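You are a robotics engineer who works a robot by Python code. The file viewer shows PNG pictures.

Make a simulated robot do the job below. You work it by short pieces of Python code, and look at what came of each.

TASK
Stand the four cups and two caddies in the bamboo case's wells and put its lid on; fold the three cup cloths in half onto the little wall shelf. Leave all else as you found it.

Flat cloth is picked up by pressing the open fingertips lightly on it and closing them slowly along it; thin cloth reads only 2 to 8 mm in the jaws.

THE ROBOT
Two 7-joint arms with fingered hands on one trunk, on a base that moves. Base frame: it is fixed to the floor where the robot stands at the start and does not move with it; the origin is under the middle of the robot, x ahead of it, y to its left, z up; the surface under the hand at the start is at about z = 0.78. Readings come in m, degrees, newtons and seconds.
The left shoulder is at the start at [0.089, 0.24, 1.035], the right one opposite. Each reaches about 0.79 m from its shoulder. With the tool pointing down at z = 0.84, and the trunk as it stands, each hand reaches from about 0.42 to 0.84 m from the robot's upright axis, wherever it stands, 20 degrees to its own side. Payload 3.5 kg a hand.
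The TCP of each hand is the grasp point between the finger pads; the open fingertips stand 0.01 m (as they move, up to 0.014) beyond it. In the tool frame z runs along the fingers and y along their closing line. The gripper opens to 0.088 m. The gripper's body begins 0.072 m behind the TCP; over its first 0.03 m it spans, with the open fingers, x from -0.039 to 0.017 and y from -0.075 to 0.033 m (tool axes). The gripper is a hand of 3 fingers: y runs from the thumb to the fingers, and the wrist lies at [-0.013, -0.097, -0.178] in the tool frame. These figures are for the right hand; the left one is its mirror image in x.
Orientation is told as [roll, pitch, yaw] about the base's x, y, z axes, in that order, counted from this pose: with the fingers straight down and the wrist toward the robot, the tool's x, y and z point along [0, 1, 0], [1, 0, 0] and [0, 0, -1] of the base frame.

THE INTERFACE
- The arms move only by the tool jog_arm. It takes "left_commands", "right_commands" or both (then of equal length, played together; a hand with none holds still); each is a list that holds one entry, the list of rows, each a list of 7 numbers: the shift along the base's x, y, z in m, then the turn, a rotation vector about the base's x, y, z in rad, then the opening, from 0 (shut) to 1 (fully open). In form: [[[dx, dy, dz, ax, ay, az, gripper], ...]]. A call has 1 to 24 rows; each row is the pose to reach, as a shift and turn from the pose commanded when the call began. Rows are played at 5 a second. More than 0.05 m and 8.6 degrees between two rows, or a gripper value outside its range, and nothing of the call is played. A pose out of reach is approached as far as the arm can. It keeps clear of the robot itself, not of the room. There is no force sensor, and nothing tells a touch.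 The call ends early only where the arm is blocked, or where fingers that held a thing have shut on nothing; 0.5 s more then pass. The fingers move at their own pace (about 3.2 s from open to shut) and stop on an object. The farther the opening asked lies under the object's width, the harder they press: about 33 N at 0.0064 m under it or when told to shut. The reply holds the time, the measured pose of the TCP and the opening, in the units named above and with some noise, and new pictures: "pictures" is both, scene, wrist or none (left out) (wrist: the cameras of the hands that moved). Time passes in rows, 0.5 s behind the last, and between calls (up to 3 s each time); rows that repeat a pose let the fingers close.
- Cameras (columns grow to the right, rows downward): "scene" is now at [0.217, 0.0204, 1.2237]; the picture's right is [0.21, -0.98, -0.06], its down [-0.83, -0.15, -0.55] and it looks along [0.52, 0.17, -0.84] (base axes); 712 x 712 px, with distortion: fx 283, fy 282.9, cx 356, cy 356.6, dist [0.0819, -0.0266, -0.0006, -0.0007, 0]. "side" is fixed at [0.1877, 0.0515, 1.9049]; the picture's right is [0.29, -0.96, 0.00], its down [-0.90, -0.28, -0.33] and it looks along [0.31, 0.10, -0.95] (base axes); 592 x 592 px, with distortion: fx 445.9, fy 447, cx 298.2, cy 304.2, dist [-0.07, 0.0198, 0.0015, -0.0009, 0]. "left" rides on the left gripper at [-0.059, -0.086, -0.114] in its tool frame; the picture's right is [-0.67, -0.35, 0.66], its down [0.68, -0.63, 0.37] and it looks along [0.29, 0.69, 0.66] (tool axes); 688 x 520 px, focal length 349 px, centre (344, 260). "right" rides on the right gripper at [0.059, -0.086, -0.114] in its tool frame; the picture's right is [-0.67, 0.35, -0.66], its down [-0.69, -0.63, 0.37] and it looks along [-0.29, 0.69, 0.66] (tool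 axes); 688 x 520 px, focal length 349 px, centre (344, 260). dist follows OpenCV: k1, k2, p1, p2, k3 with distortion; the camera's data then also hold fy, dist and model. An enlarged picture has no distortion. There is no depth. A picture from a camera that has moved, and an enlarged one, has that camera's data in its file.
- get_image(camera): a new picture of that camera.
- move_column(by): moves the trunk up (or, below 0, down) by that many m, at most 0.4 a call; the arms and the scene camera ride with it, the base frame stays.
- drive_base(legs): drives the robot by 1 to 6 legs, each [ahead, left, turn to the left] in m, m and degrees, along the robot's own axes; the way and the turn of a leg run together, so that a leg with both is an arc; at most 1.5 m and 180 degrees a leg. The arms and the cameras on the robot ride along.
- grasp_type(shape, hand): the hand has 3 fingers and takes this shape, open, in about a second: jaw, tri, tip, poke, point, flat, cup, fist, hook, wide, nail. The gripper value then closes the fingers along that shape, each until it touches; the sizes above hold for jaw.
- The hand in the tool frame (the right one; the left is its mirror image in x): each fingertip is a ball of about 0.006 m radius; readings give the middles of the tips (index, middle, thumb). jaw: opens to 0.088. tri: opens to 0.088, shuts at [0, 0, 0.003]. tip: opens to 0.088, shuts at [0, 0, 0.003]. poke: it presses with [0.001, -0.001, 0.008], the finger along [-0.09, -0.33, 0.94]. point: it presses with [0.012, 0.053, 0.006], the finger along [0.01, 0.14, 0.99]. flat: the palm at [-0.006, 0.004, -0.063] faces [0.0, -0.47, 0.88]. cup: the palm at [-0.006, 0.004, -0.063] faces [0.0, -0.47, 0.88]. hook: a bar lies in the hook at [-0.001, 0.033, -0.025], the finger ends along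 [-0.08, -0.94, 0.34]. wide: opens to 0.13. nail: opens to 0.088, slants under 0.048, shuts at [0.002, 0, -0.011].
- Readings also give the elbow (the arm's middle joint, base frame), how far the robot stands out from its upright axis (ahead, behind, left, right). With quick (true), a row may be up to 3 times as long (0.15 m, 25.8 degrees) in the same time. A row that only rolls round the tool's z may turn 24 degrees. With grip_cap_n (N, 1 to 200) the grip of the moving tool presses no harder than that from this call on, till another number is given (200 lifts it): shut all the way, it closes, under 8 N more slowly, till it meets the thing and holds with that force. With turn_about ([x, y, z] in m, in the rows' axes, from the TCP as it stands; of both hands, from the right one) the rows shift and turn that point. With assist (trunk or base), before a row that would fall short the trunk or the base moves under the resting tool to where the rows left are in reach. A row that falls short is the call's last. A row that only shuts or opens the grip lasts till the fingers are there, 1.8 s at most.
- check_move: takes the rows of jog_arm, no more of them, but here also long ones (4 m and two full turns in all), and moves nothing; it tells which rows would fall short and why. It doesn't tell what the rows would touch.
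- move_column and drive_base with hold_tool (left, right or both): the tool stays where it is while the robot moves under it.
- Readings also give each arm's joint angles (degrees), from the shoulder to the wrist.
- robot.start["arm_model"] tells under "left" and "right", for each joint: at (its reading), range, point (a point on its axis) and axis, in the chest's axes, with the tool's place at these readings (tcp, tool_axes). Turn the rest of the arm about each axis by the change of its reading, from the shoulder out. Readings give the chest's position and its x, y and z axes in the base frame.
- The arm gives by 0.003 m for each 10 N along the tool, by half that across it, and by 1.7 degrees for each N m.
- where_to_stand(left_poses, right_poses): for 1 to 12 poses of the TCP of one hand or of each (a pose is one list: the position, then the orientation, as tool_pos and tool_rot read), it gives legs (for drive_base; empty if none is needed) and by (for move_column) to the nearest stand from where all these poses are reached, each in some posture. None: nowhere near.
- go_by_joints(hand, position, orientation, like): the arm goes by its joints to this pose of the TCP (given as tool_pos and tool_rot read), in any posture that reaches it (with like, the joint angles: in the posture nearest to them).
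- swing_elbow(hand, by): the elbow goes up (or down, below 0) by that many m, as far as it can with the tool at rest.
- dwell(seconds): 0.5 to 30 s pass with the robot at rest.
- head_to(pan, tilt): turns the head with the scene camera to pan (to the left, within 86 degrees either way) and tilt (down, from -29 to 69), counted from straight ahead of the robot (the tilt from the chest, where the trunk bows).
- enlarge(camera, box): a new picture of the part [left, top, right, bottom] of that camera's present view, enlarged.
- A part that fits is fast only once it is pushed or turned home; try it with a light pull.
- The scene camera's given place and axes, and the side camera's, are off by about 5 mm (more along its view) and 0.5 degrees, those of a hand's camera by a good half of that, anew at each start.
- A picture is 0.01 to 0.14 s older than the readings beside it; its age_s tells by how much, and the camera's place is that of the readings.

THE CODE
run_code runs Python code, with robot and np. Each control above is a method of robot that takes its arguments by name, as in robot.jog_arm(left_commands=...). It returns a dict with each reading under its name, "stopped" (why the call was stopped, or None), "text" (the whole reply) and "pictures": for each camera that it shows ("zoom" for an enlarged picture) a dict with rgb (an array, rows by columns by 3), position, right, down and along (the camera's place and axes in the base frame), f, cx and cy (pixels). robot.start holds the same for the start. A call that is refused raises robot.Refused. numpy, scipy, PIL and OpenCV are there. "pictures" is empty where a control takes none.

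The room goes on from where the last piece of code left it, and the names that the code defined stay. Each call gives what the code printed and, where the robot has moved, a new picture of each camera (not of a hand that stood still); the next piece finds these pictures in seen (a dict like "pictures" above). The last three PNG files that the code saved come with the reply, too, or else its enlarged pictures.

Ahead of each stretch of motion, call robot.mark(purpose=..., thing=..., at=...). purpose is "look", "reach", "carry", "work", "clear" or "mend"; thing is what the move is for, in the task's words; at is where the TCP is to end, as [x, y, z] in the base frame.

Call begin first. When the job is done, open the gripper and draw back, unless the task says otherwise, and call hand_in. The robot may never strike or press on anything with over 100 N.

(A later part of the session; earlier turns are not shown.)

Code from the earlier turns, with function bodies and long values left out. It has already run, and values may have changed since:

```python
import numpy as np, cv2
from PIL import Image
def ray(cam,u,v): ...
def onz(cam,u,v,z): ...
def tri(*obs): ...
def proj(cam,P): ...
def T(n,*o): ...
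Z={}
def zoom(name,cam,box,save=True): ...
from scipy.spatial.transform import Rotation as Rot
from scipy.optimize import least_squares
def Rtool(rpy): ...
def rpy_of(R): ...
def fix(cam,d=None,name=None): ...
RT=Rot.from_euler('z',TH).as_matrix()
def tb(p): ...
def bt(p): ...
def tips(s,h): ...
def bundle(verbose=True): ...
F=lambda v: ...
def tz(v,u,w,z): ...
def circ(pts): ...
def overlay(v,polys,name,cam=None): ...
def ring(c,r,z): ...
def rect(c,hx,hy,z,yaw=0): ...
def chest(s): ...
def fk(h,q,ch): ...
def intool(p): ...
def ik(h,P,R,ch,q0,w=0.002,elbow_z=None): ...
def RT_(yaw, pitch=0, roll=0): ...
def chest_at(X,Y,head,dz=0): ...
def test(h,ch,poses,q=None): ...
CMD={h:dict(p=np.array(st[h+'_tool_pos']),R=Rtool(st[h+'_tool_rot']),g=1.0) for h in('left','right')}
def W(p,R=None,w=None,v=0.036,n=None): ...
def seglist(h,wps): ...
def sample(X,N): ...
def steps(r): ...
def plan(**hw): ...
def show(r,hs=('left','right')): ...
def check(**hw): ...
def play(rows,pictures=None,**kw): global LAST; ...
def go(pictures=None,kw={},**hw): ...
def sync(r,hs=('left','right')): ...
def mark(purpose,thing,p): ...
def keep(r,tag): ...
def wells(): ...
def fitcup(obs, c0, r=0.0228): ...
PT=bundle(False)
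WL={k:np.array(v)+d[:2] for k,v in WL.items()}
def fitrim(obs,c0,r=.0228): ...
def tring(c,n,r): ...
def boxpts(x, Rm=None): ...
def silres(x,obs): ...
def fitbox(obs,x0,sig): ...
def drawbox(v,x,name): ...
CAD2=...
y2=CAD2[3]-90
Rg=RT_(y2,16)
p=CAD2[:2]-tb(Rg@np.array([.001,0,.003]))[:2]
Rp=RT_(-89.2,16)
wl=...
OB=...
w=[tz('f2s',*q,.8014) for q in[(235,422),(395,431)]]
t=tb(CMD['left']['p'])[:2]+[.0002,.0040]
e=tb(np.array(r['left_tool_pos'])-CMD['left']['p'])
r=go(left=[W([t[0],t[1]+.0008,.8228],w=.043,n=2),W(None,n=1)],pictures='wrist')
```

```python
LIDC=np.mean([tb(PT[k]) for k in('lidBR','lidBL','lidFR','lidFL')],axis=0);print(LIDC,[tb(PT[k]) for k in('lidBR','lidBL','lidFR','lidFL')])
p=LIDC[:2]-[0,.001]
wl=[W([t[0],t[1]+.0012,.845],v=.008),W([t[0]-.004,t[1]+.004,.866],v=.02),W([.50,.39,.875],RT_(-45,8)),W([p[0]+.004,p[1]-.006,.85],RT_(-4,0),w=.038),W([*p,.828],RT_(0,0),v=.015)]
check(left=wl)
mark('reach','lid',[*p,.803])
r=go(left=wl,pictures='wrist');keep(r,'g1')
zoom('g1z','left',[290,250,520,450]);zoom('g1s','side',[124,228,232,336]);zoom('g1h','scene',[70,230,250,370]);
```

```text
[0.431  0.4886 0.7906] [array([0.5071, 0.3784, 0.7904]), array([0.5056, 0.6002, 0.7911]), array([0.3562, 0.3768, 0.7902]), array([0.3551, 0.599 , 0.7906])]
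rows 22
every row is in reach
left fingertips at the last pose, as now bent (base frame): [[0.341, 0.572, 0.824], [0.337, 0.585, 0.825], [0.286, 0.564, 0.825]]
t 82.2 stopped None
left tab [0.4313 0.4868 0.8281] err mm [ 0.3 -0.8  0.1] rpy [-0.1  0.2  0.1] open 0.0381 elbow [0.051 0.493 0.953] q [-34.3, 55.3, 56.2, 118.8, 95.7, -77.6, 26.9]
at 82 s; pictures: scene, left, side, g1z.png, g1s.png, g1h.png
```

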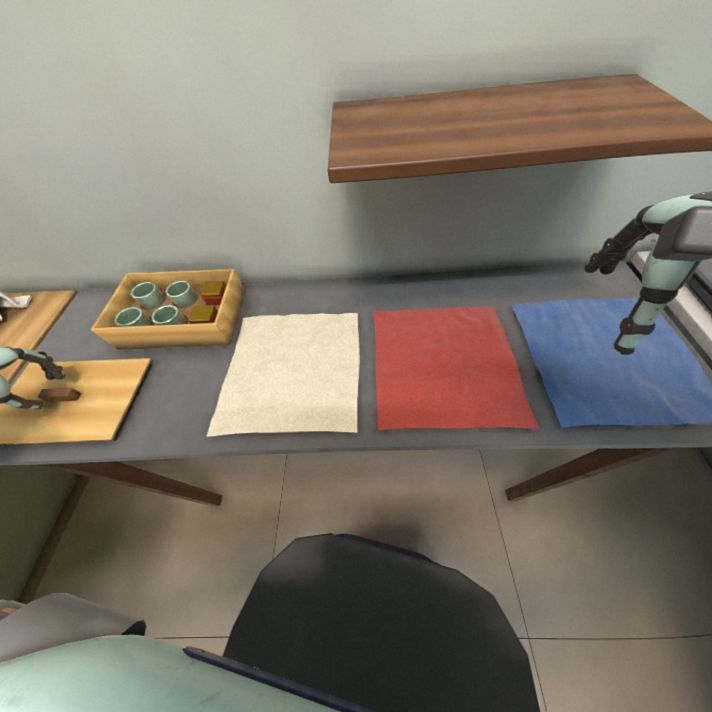

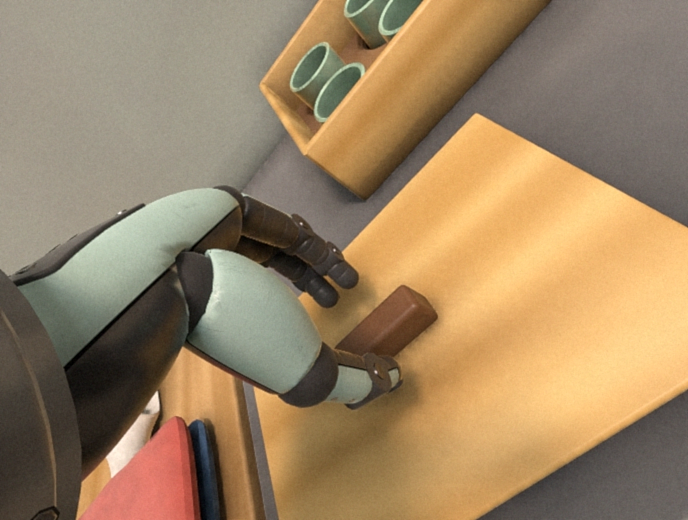

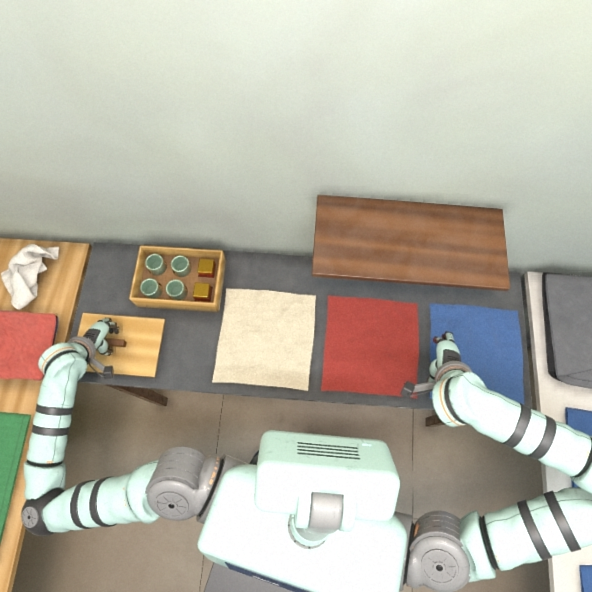

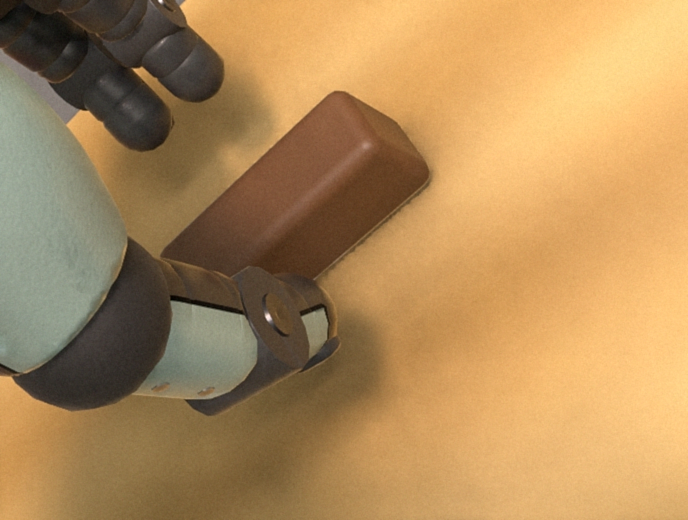

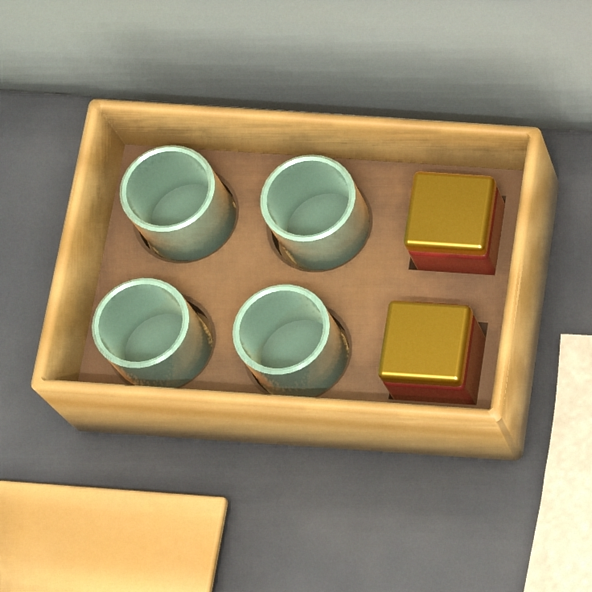

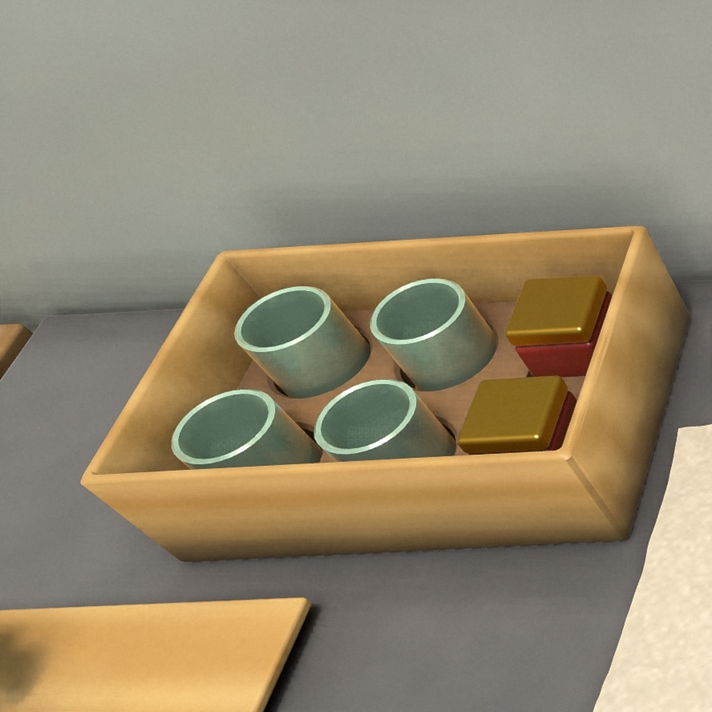

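```python
for a,b in zip([(164,188),(308,198),(140,323),(281,330),(484,245),(455,376)],[(283,320),(418,312),(224,428),(366,417),(580,329),(538,436)]):
    q,e=tri((F('g1s'),*a),(F('g1h'),*b));print(tb(q),e)
cor=[]
for a,b,c in [((90,99),(220,251),(260,84)),((541,127),(642,226),None),((500,419),(569,458),None),((32,385),(80,482),(306,155))]:
    o=[(F('g1s'),*a),(F('g1h'),*b)]+([(F('g1_left'),*c)] if c else []);q,e=tri(*o);print('rim',tb(q),e)
print('side rim',[tz('g1s',*q,.839) for q in[(90,99),(541,127),(500,419),(32,385)]])
print('wells',[tz('g1s',*q,.8014) for q in[(408,269),(506,196),(487,322),(388,399)]])
print('lid hand',[tz('g1_left',*q,.7906) for q in[(476,113),(687,226),(355,240),(470,519),(687,377)]])
print('knob',[tz('g1z',*q,.7906) for q in[(431,175),(322,276)]],[tz('g1z',*q,.8105) for q in[(338,91),(163,252),(368,146)]])
```

```text
[0.6517 0.4255 0.8253] [0.0004, 0.0004]
[0.6512 0.3543 0.827 ] [0.0001, 0.0001]
[0.58   0.4234 0.8268] [0.0001, 0.0001]
[0.5818 0.3552 0.8278] [0.0001, 0.0001]
[0.6324 0.2655 0.8289] [0.0009, 0.0009]
[0.5656 0.269  0.8278] [0.0003, 0.0003]
rim [0.688  0.4624 0.8407] [0.002, 0.0004, 0.002]
rim [0.6922 0.2445 0.8394] [0.0009, 0.0009]
rim [0.5419 0.2423 0.8397] [0.0, 0.0]
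rim [0.54   0.4619 0.8397] [0.0009, 0.0004, 0.0012]
side rim [array([0.6896, 0.4653, 0.839 ]), array([0.6929, 0.2438, 0.839 ]), array([0.5422, 0.2424, 0.839 ]), array([0.5408, 0.4631, 0.839 ])]
wells [array([0.6283, 0.307 , 0.8014]), array([0.6713, 0.2644, 0.8014]), array([0.6037, 0.2641, 0.8014]), array([0.5601, 0.3062, 0.8014])]
lid hand [array([0.5097, 0.3773, 0.7906]), array([0.3937, 0.376 , 0.7906]), array([0.5079, 0.4796, 0.7906]), array([0.3575, 0.4996, 0.7906]), array([0.3594, 0.4132, 0.7906])]
knob [array([0.4277, 0.4647, 0.7906]), array([0.4263, 0.4937, 0.7906])] [array([0.4413, 0.4648, 0.8105]), array([0.4413, 0.5122, 0.8105]), array([0.4286, 0.466 , 0.8105])]
at 82 s; pictures: none, as the robot has not moved
```

```python
p=np.array([.4332,.4878]);Rg=RT_(.6,0)
r=go(left=[W([*p,.8032],Rg,v=.010),W(None,w=.004,n=1)],kw=dict(grip_cap_n=22));print(r['left_fingertips'])
assert 0.009<r['left_opening']<0.02
t=np.array([.6164,.3537])+(p-[.4318,.4884])*[0,1]
mark('carry','lid',[*t,.857])
r=go(left=[W([p[0]+.001,p[1]-.002,.84],v=.014),W([.455,.47,.884],v=.025),W([.59,.372,.888],v=.03),W([*t,.872],v=.012)],pictures='wrist');keep(r,'g2')
print(r['left_fingertips'])
zoom('g2s','side',[115,222,235,342]);zoom('g2h','scene',[70,230,250,370]);
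```

```text
t 85.1 stopped None
left tab [0.4329 0.487  0.8035] err mm [-0.3 -0.8  0.3] rpy [-0.2  0.1  0.7] open 0.0076 elbow [0.05  0.488 0.939] q [-32.4, 53.4, 52.1, 118.0, 91.6, -75.2, 25.6]
[[-0.007, 0.0089, 0.0028], [0.0093, 0.0113, 0.0031], [0.0003, -0.0134, 0.0038]]
Traceback (most recent call last):
  File "code45", line 4, in <module>
    assert 0.009<r['left_opening']<0.02
           ^^^^^^^^^^^^^^^^^^^^^^^^^^^^
AssertionError
at 85 s; pictures: scene, left, side
```

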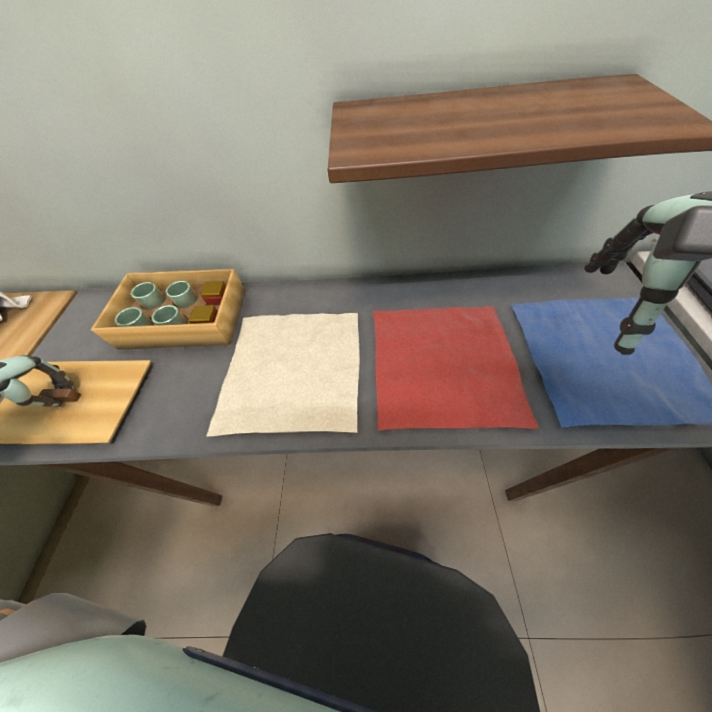

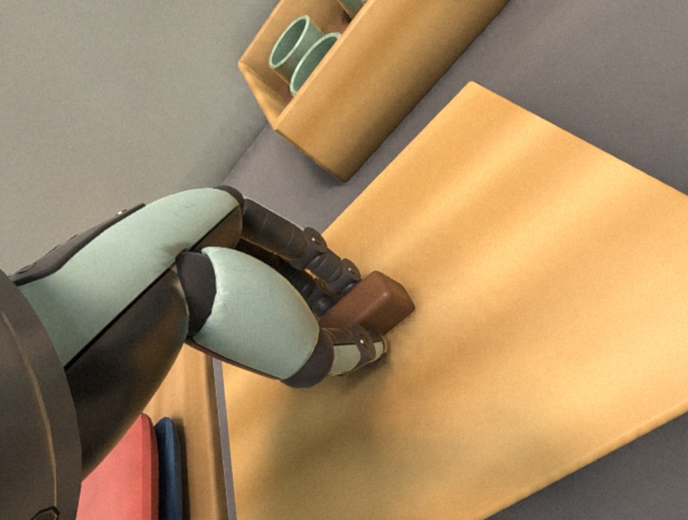

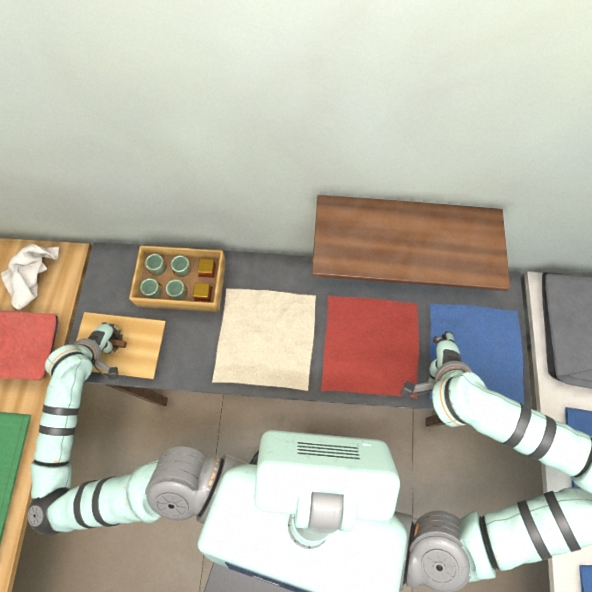

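```python
Z['g15']=seen['left'];Z['g15']['cam']='left'
a=[tz('g15',*q,.7906) for q in[(471,81),(687,193),(325,231),(505,519),(687,411)]];print(a)
yw=np.mean([np.degrees(np.arctan2(a[0][1]-a[1][1],a[0][0]-a[1][0])),np.degrees(np.arctan2(-(a[2][0]-a[0][0]),a[2][1]-a[0][1]))]);print('lid yaw',yw)
Rl_=Rot.from_euler('z',yw,degrees=True).as_matrix();cen=a[0]+Rl_@[-.0752,.111,0];print(cen)
dy=.6-yw;Rp=RT_(.6+dy,0)
t=np.array([.6164,.3537])+(p-cen[:2]+[.0015,0])
mark('carry','lid',[*t,.857])
r=go(left=[W([p[0]+.001,p[1]-.002,.84],v=.014),W([.455,.47,.884],v=.025),W([.59,.372,.888],Rp,v=.03),W([*t,.874],v=.012)],pictures='wrist');keep(r,'g2')
print(r['left_fingertips'])
zoom('g2s','side',[115,222,235,342]);zoom('g2h','scene',[70,230,250,370]);
```

```text
[array([0.5049, 0.3742, 0.7906]), array([0.3955, 0.3764, 0.7906]), array([0.5074, 0.485 , 0.7906]), array([0.3529, 0.4772, 0.7906]), array([0.3535, 0.4211, 0.7906])]
lid yaw -1.1988015299015187
[0.432  0.4868 0.7906]
t 88.7 stopped None
left tab [0.6195 0.3551 0.8736] err mm [ 0.4  0.4 -0.4] rpy [0.2 0.  2.4] open 0.0078 elbow [0.265 0.47  1.137] q [-24.2, 112.6, 27.0, 102.9, 92.6, -49.1, 59.9]
[[0.0004, 0.0102, 0.0037], [0.0083, 0.0077, 0.0019], [-0.0042, -0.0115, 0.0024]]
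at 89 s; pictures: scene, left, side, g2s.png, g2h.png
```

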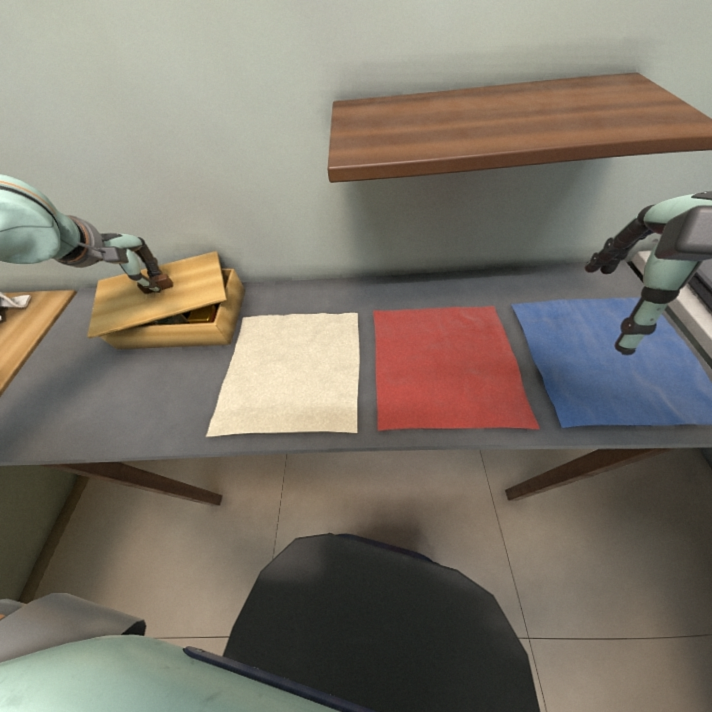

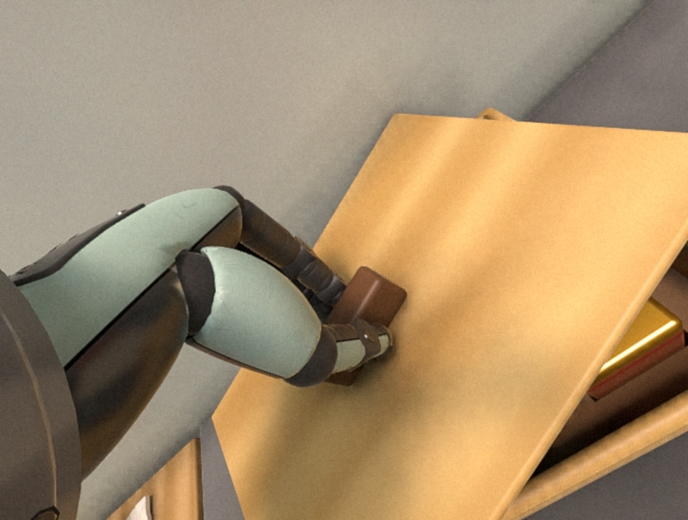

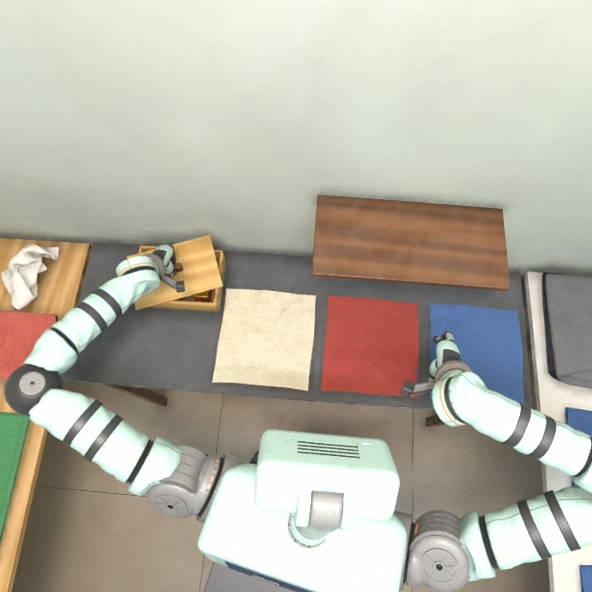

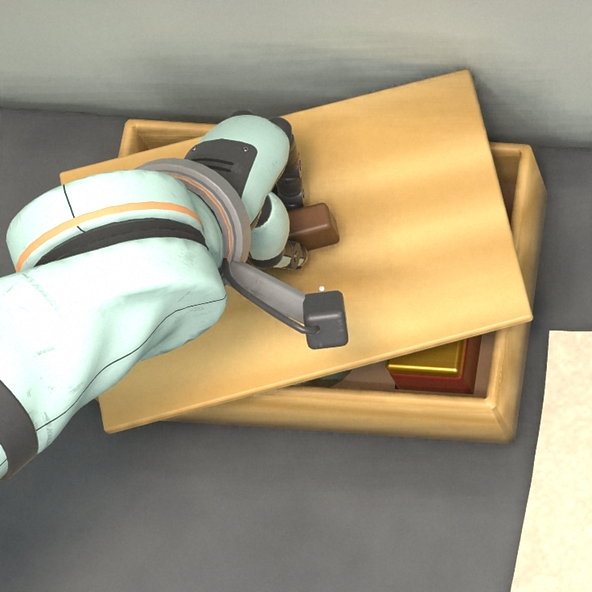

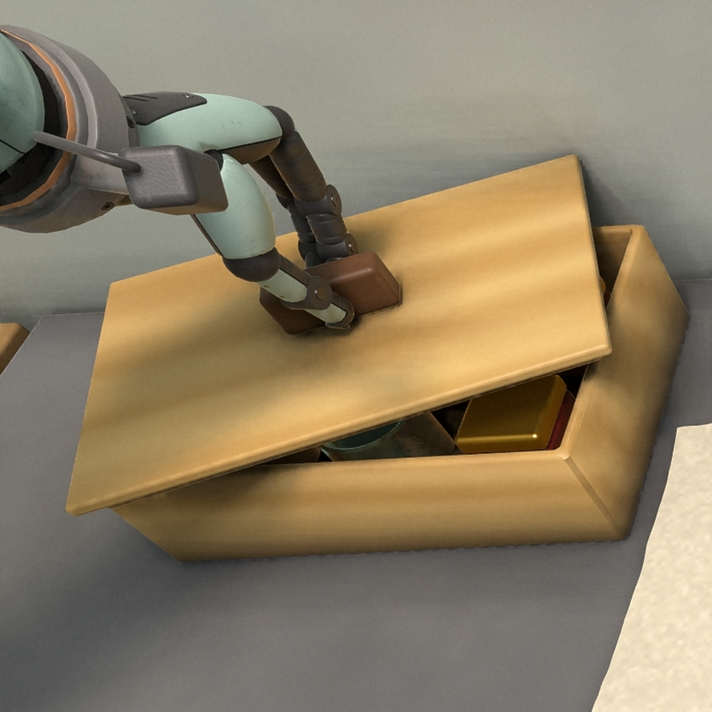

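```python
HX,HY=.0752,.111
def lidpts(x):
    R=Rot.from_euler('xyz',x[3:6],degrees=True).as_matrix()
    return {k:R@np.array([a*HX,b*HY,0])+x[:3] for k,(a,b) in dict(BR=(1,-1),BL=(1,1),FR=(-1,-1),FL=(-1,1)).items()}
def fitlid(obs,x0):
    def f(x):
        P=lidpts(x);return np.concatenate([proj(F(v),bt(P[k]))[0]-[u,w] for k,v,u,w in obs])
    s=least_squares(f,x0,x_scale=[.001]*3+[1]*3);print(s.x,s.fun.round(1));return s.x
x=fitlid([('BR','g2s',468,69),('FR','g2s',532,317),('FL','g2s',105,429),('BL','g2s',59,173),('BR','g2h',577,154),('FR','g2h',610,350),('FL','g2h',66,509),('BL','g2h',110,282),('BR','g2_left',396,113),('BL','g2_left',212,417)],[.617,.355,.86,0,0,19])
print(lidpts(x))
print('side rim',[tz('g2s',*q,.839) for q in[(126,119),(531,145),(495,408)]])
```

```text
[ 0.617   0.3561  0.8584  0.1085  0.9812 20.7362] [ 2.4 -0.7  0.2 -0.4 -1.  -0.1  0.5 -1.8 -0.5 -0.5 -0.3 -1.5  0.4  2.1 -1.3 -0.3  2.2  1.9  0.4  0.8]
{'BR': array([0.7266, 0.2789, 0.8569]), 'BL': array([0.648 , 0.4865, 0.8574]), 'FR': array([0.586 , 0.2256, 0.8595]), 'FL': array([0.5074, 0.4333, 0.8599])}
side rim [array([0.6897, 0.4654, 0.839 ]), array([0.6925, 0.2441, 0.839 ]), array([0.5416, 0.2422, 0.839 ])]
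at 89 s; pictures: none, as the robot has not moved
```

```python
def corr(x,target,dz=0,level=True):
    # hand pose that brings the lid from pose x to target (X,Y,yaw)
    Rc=Rot.from_euler('xyz',x[3:6] if level else [0,0,x[5]],degrees=True).as_matrix();Rt=Rot.from_euler('z',target[2],degrees=True).as_matrix();D=Rt@Rc.T
    pn=D@(tb(CMD['left']['p'])-x[:3])+[target[0],target[1],x[2]+dz]
    return pn,RT@D@RT.T@CMD['left']['R']
pn,Rn=corr(x,[.6162,.3538,.6],dz=-.001)
mark('mend','lid',pn)
r=go(left=[W(pn,Rn,n=5)],pictures='wrist');keep(r,'g3');print(r['left_fingertips'])
zoom('g3s','side',[115,222,235,342]);zoom('g3h','scene',[70,230,250,370]);
```

```text
t 90.3 stopped None
left tab [0.6183 0.3518 0.8732] err mm [ 0.9 -0.1  0.2] rpy [  0.   -0.9 -17.8] open 0.0081 elbow [0.259 0.476 1.128] q [-24.2, 110.4, 26.2, 98.3, 112.2, -40.9, 19.2]
[[-0.0015, 0.0099, 0.0047], [0.0104, 0.0116, 0.0031], [0.0041, -0.0117, 0.0018]]
at 90 s; pictures: scene, left, side, g3s.png, g3h.png
```

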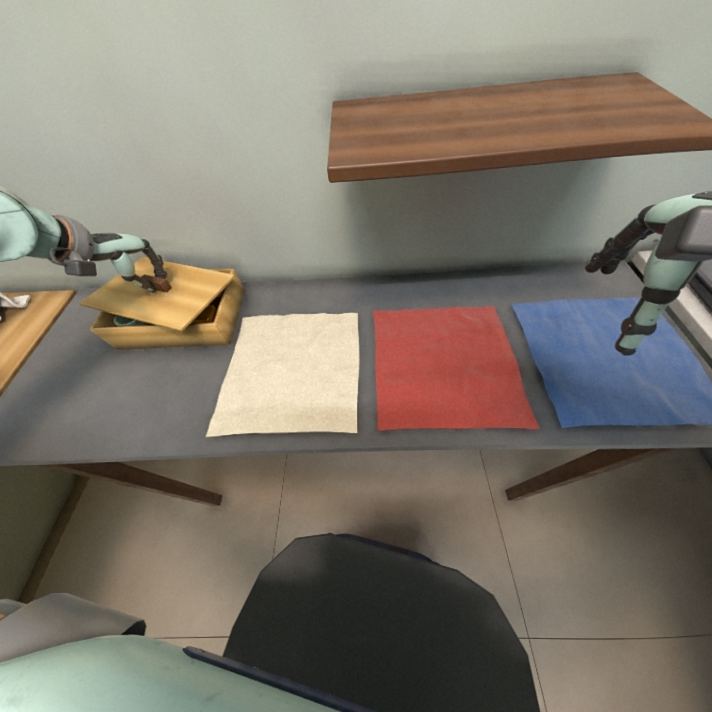

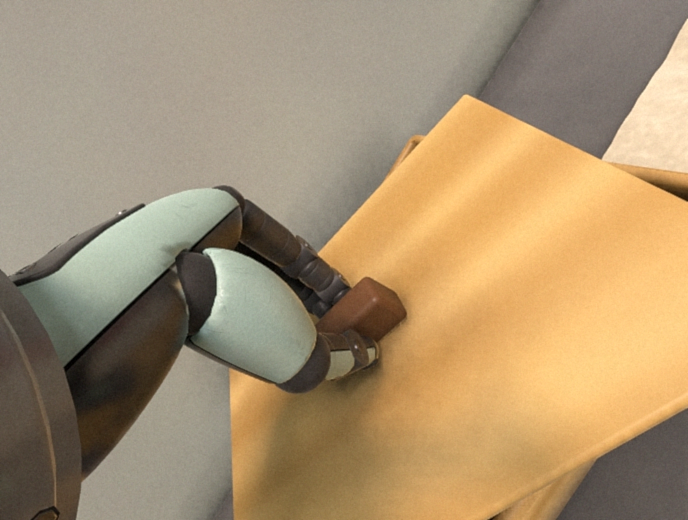

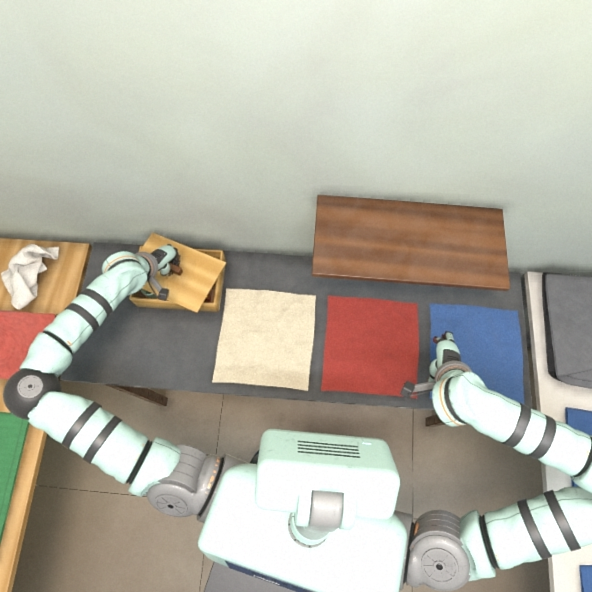

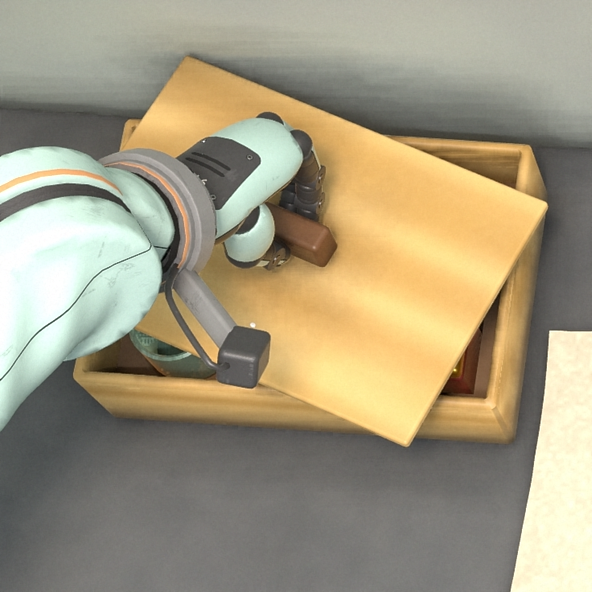

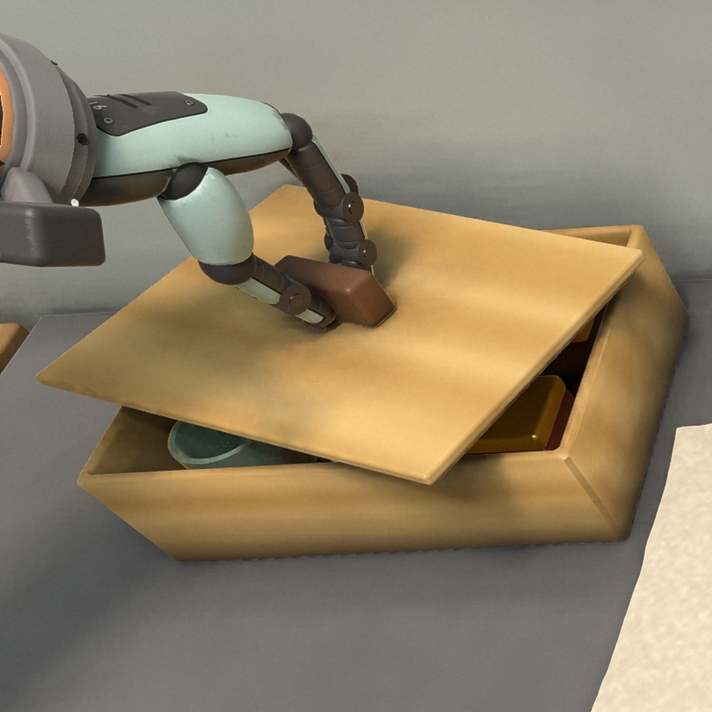

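```python
x=fitlid([('BR','g3s',548,204),('FR','g3s',408,443),('BL','g3s',187,55),('BR','g3h',645,250),('FR','g3h',432,479),('FL','g3h',36,376),('BL','g3h',285,184),('BR','g3_left',465,95)],[.617,.355,.86,0,0,-19])
ims=[]
for i in range(4):
    g=robot.get_image(camera='left');ims.append(g['pictures']['left']['rgb']);print(g.get('time_s'),g.get('left_fingertips'),g.get('left_opening'))
Image.fromarray(np.vstack([np.hstack(ims[:2]),np.hstack(ims[2:])])).save('w.png')
zoom('g3z','left',[270,220,450,410]);
```

```text
[  0.6183   0.3564   0.8582  -1.7104   4.1004 -19.421 ] [ 0.4 -2.1  0.9 -0.6 -1.2 -0.2 -0.2  0.5 -1.2 -0.6  0.8  0.8 -0.3 -0.8  3.2  0.7]
None None None
None None None
None None None
None None None
at 90 s; pictures: w.png, g3z.png
```

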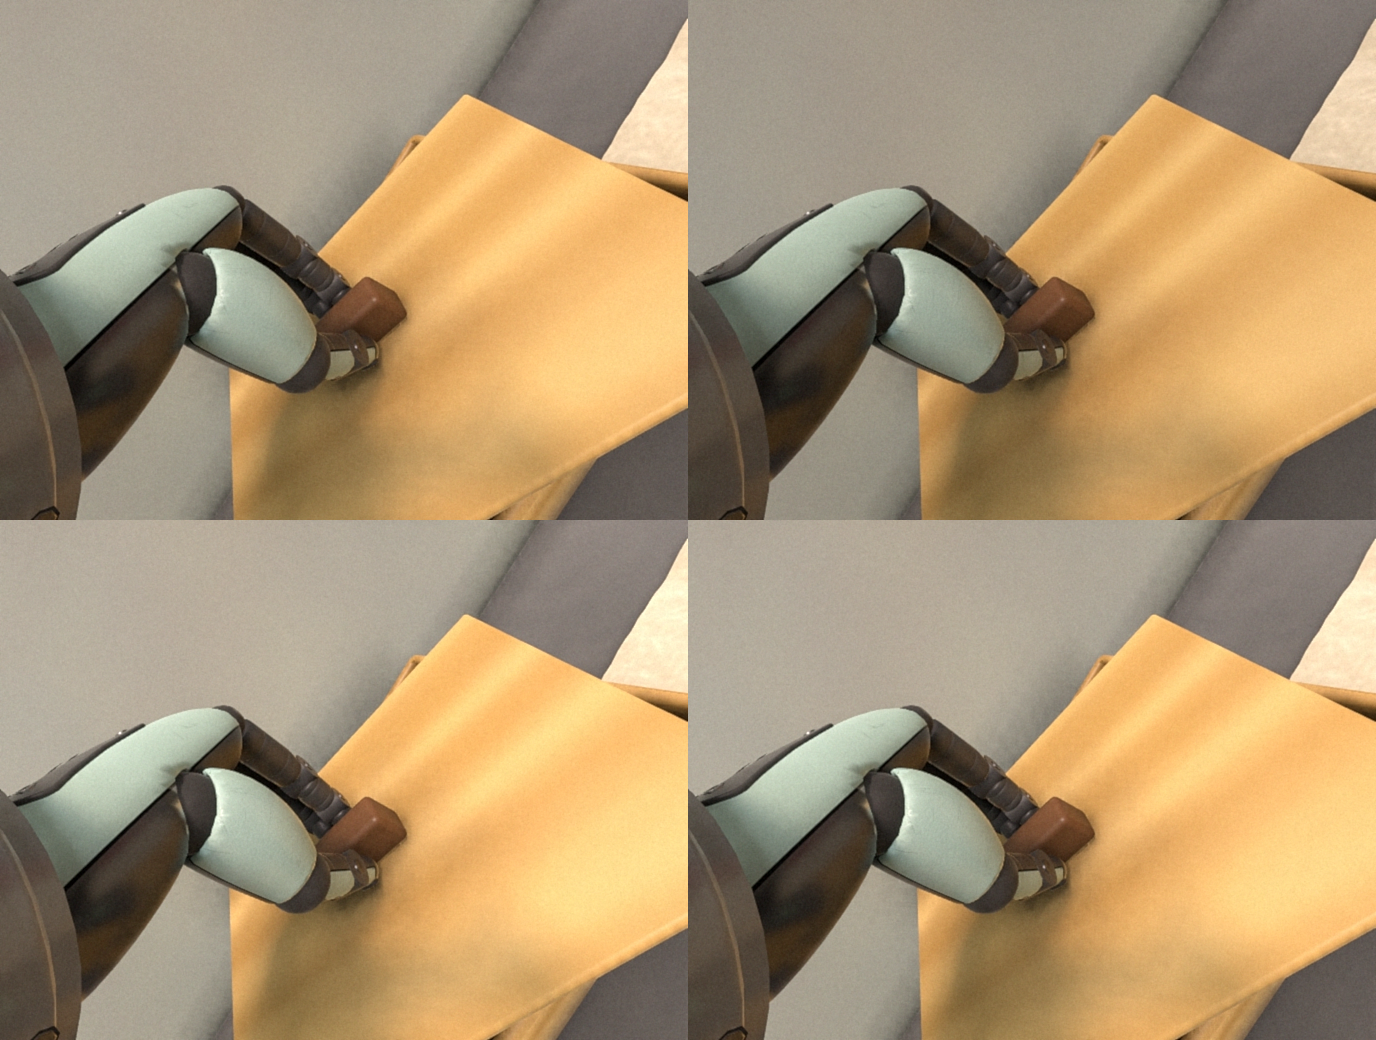

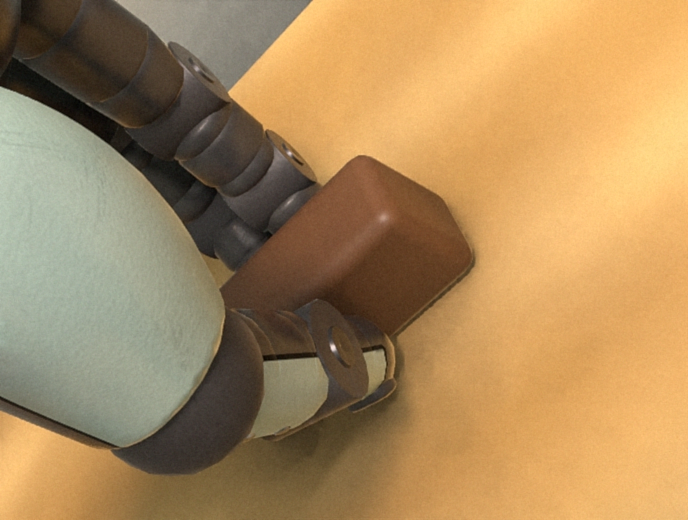

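```python
pn,Rn=corr(x,[.6162,.3538,.6],dz=0)
mark('mend','lid',pn)
r=go(left=[W(pn,Rn,n=10)],pictures='wrist',kw=dict(grip_cap_n=10));keep(r,'g4');print(r['left_fingertips'])
zoom('g4s','side',[115,222,235,342]);zoom('g4h','scene',[70,230,250,370]);
```

```text
t 92.7 stopped None
left tab [0.6165 0.3482 0.8727] err mm [ 0.6 -0.6 -0.2] rpy [ 1.8 -4.8  2.2] open 0.0089 elbow [0.256 0.478 1.126] q [-23.5, 109.4, 27.4, 108.5, 80.1, -50.1, 69.0]
[[-0.0051, 0.0102, 0.0041], [0.0097, 0.0104, 0.003], [0.0, -0.013, 0.0027]]
at 93 s; pictures: scene, left, side, g4s.png, g4h.png
```

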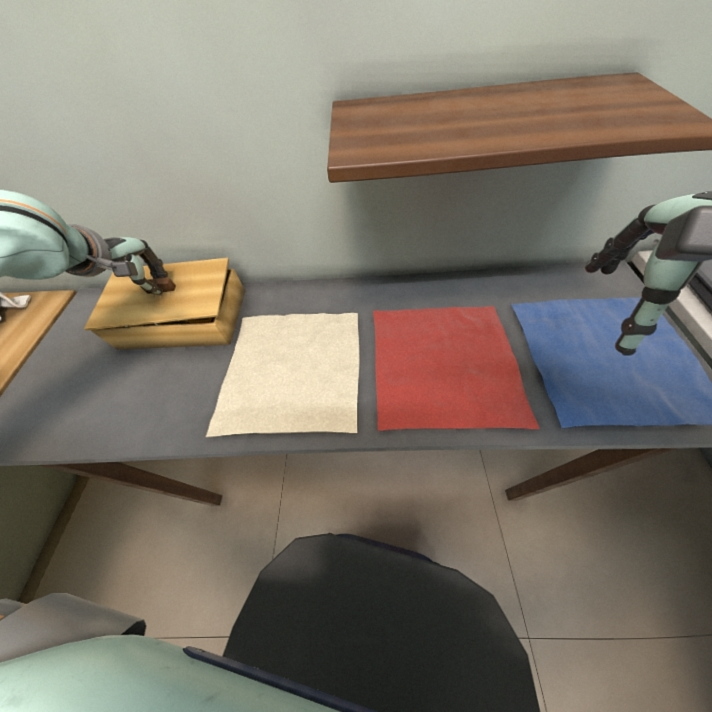

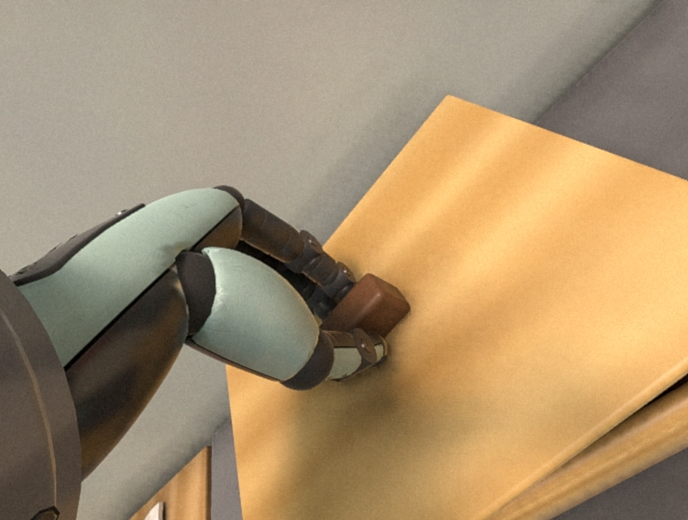

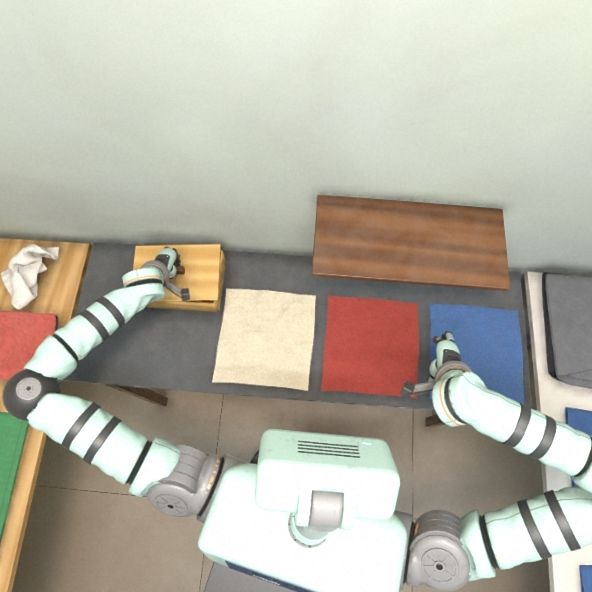

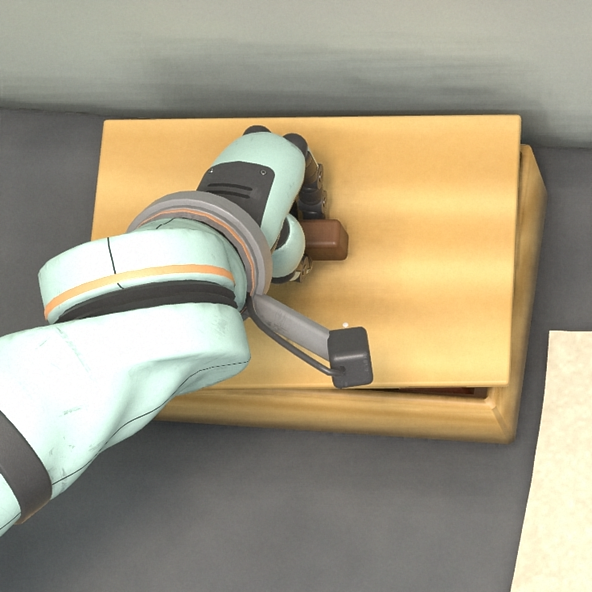

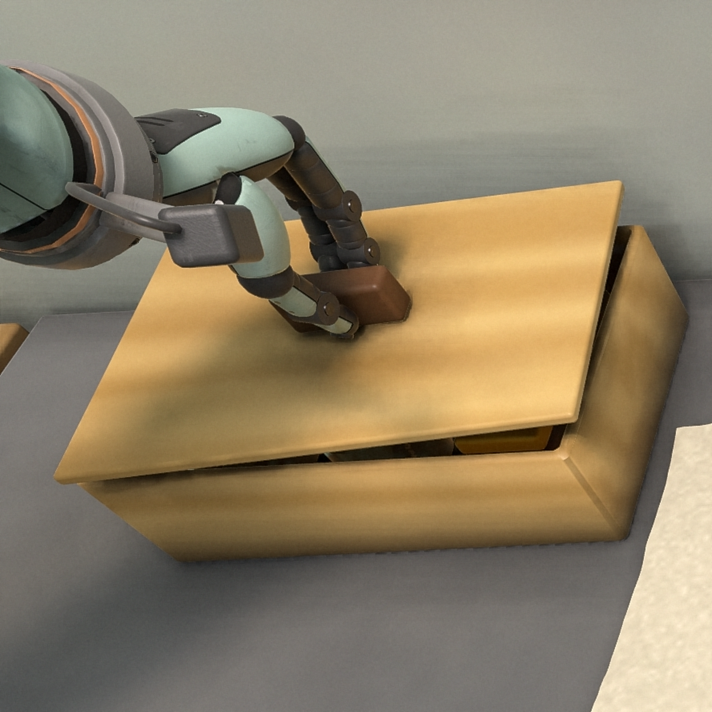

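```python
x=fitlid([('BR','g4s',520,114),('FR','g4s',507,384),('BL','g4s',104,120),('BR','g4h',622,180),('FR','g4h',578,418),('FL','g4h',53,477),('BR','g4_left',447,95)],[.617,.355,.86,0,0,4])
pn,Rn=corr(x,[.6162,.3538,.6],dz=.8545-x[2]);print(pn,rpy_of(RT.T@Rn))
mark('carry','lid',pn-[0,0,.01])
r=go(left=[W(pn,Rn,n=4)],pictures='wrist');keep(r,'g5');print(r['left_fingertips'])
zoom('g5s','side',[115,222,235,342]);zoom('g5h','scene',[70,230,250,370]);
```

```text
[ 0.6151  0.3512  0.8574  0.0907 -1.9702  5.5331] [-0.1 -0.3  2.3 -1.7 -1.6 -1.6 -0.7 -0.6 -1.9 -0.   0.3  1.3  3.7  0.6]
[0.6173 0.3514 0.87  ] [ 1.5939 -3.1509 -2.7827]
t 94.3 stopped None
left tab [0.6174 0.3511 0.8699] err mm [ 0.1 -0.3 -0.1] rpy [ 1.5 -3.2 -2.6] open 0.0089 elbow [0.256 0.478 1.125] q [-23.5, 109.4, 26.8, 105.7, 86.5, -46.4, 57.1]
[[-0.0051, 0.0102, 0.0041], [0.0097, 0.0104, 0.003], [0.0, -0.013, 0.0027]]
at 94 s; pictures: scene, left, side, g5s.png, g5h.png
```

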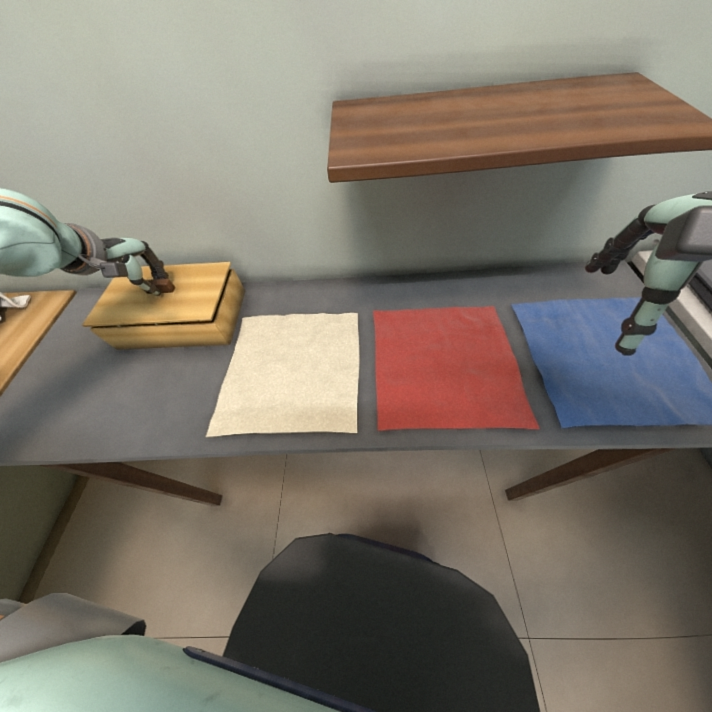

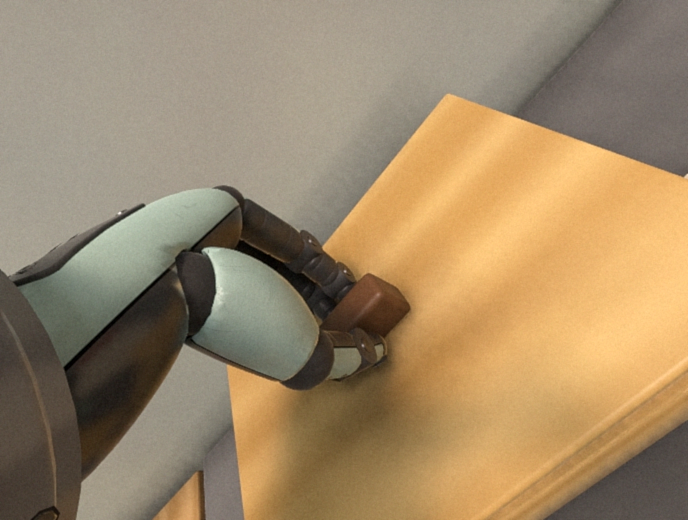

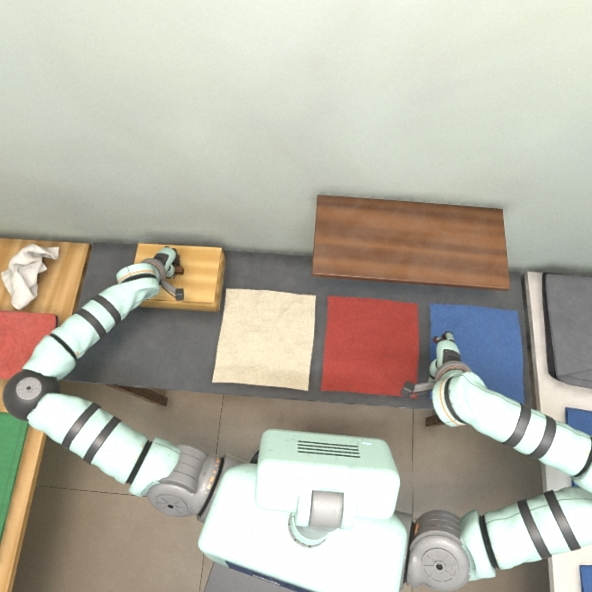

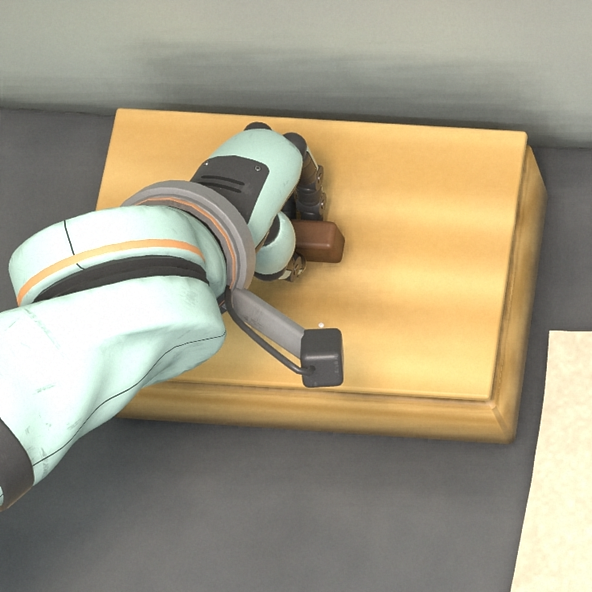

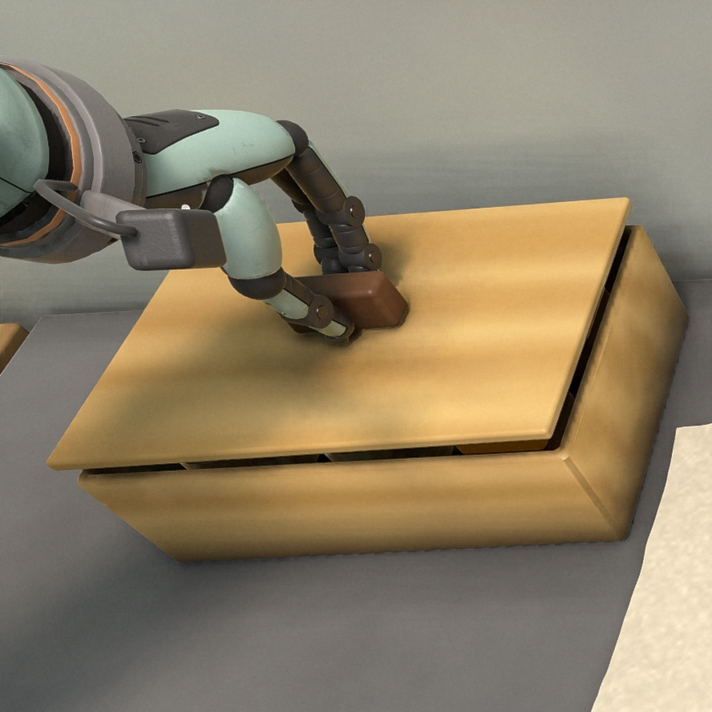

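```python
x=fitlid([('BR','g5s',527,132),('FR','g5s',492,399),('BL','g5s',117,108),('BR','g5h',629,198),('FR','g5h',552,433),('FL','g5h',46,464),('BR','g5_left',447,94)],[.617,.355,.855,0,0,0])
xc=fitlid([('BR','g2s',531,145),('FR','g2s',495,408),('BL','g2s',126,119),('FL','g3s',73,376),('BR','g5h',641,226),('FR','g5h',567,458),('FL','g5h',77,479),('BL','g1h',220,251),('BL','g1_left',260,84),('FL','g1_left',306,155)],[.617,.355,.84,0,0,0])
print('side only lid',np.mean([tz('g5s',*q,x[2]) for q in[(492,399),(117,108)]],axis=0),'case',np.mean([tz('g2s',*q,xc[2]) for q in[(495,408),(126,119)]],axis=0))
print('scene only lid',np.mean([tz('g5h',*q,x[2]) for q in[(629,198),(46,464)]],axis=0),'case',np.mean([tz('g5h',*q,xc[2]) for q in[(641,226),(77,479)]],axis=0))
```

```text
[ 0.6153  0.3534  0.855  -0.4446 -0.1665  0.9578] [-0.2 -0.7 -0.4 -2.  -1.3 -0.1  0.2 -1.7 -0.4  0.6  0.   0.6  3.8  0.5]
[ 0.6162  0.3533  0.8394 -0.2135  0.1356  0.3832] [ 2.3  0.3  0.6 -0.8  1.7 -1.3 -0.5  1.2  3.9 -2.5  0.5 -0.3 -2.2  3.3  0.6 -1.1 -2.3  4.  -3.2  3.2]
side only lid [0.6147 0.3528 0.855 ] case [0.6155 0.3537 0.8394]
scene only lid [0.6151 0.3531 0.855 ] case [0.6163 0.3539 0.8394]
at 94 s; pictures: none, as the robot has not moved
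```

```python
pn,Rn=corr(x,[.6163,.3540,.5],dz=-.002)
mark('work','lid',pn-[0,0,.0105])
r=go(left=[W(pn,Rn,n=2),W(pn-[0,0,.0105],n=4)],pictures='wrist');keep(r,'g6');print(r['left_fingertips'])
zoom('g6s','side',[115,222,235,342]);zoom('g6h','scene',[70,230,250,370]);
```

```text
t 96.0 stopped None
left tab [0.6181 0.3511 0.8598] err mm [-0.2 -0.8  2.3] rpy [ 2.  -3.2 -3.1] open 0.01 elbow [0.261 0.474 1.132] q [-24.9, 111.5, 24.9, 105.3, 84.4, -42.5, 58.0]
[[-0.0051, 0.0102, 0.0041], [0.0098, 0.0119, 0.0026], [0.0007, -0.013, 0.002]]
at 96 s; pictures: scene, left, side, g6s.png, g6h.png
```

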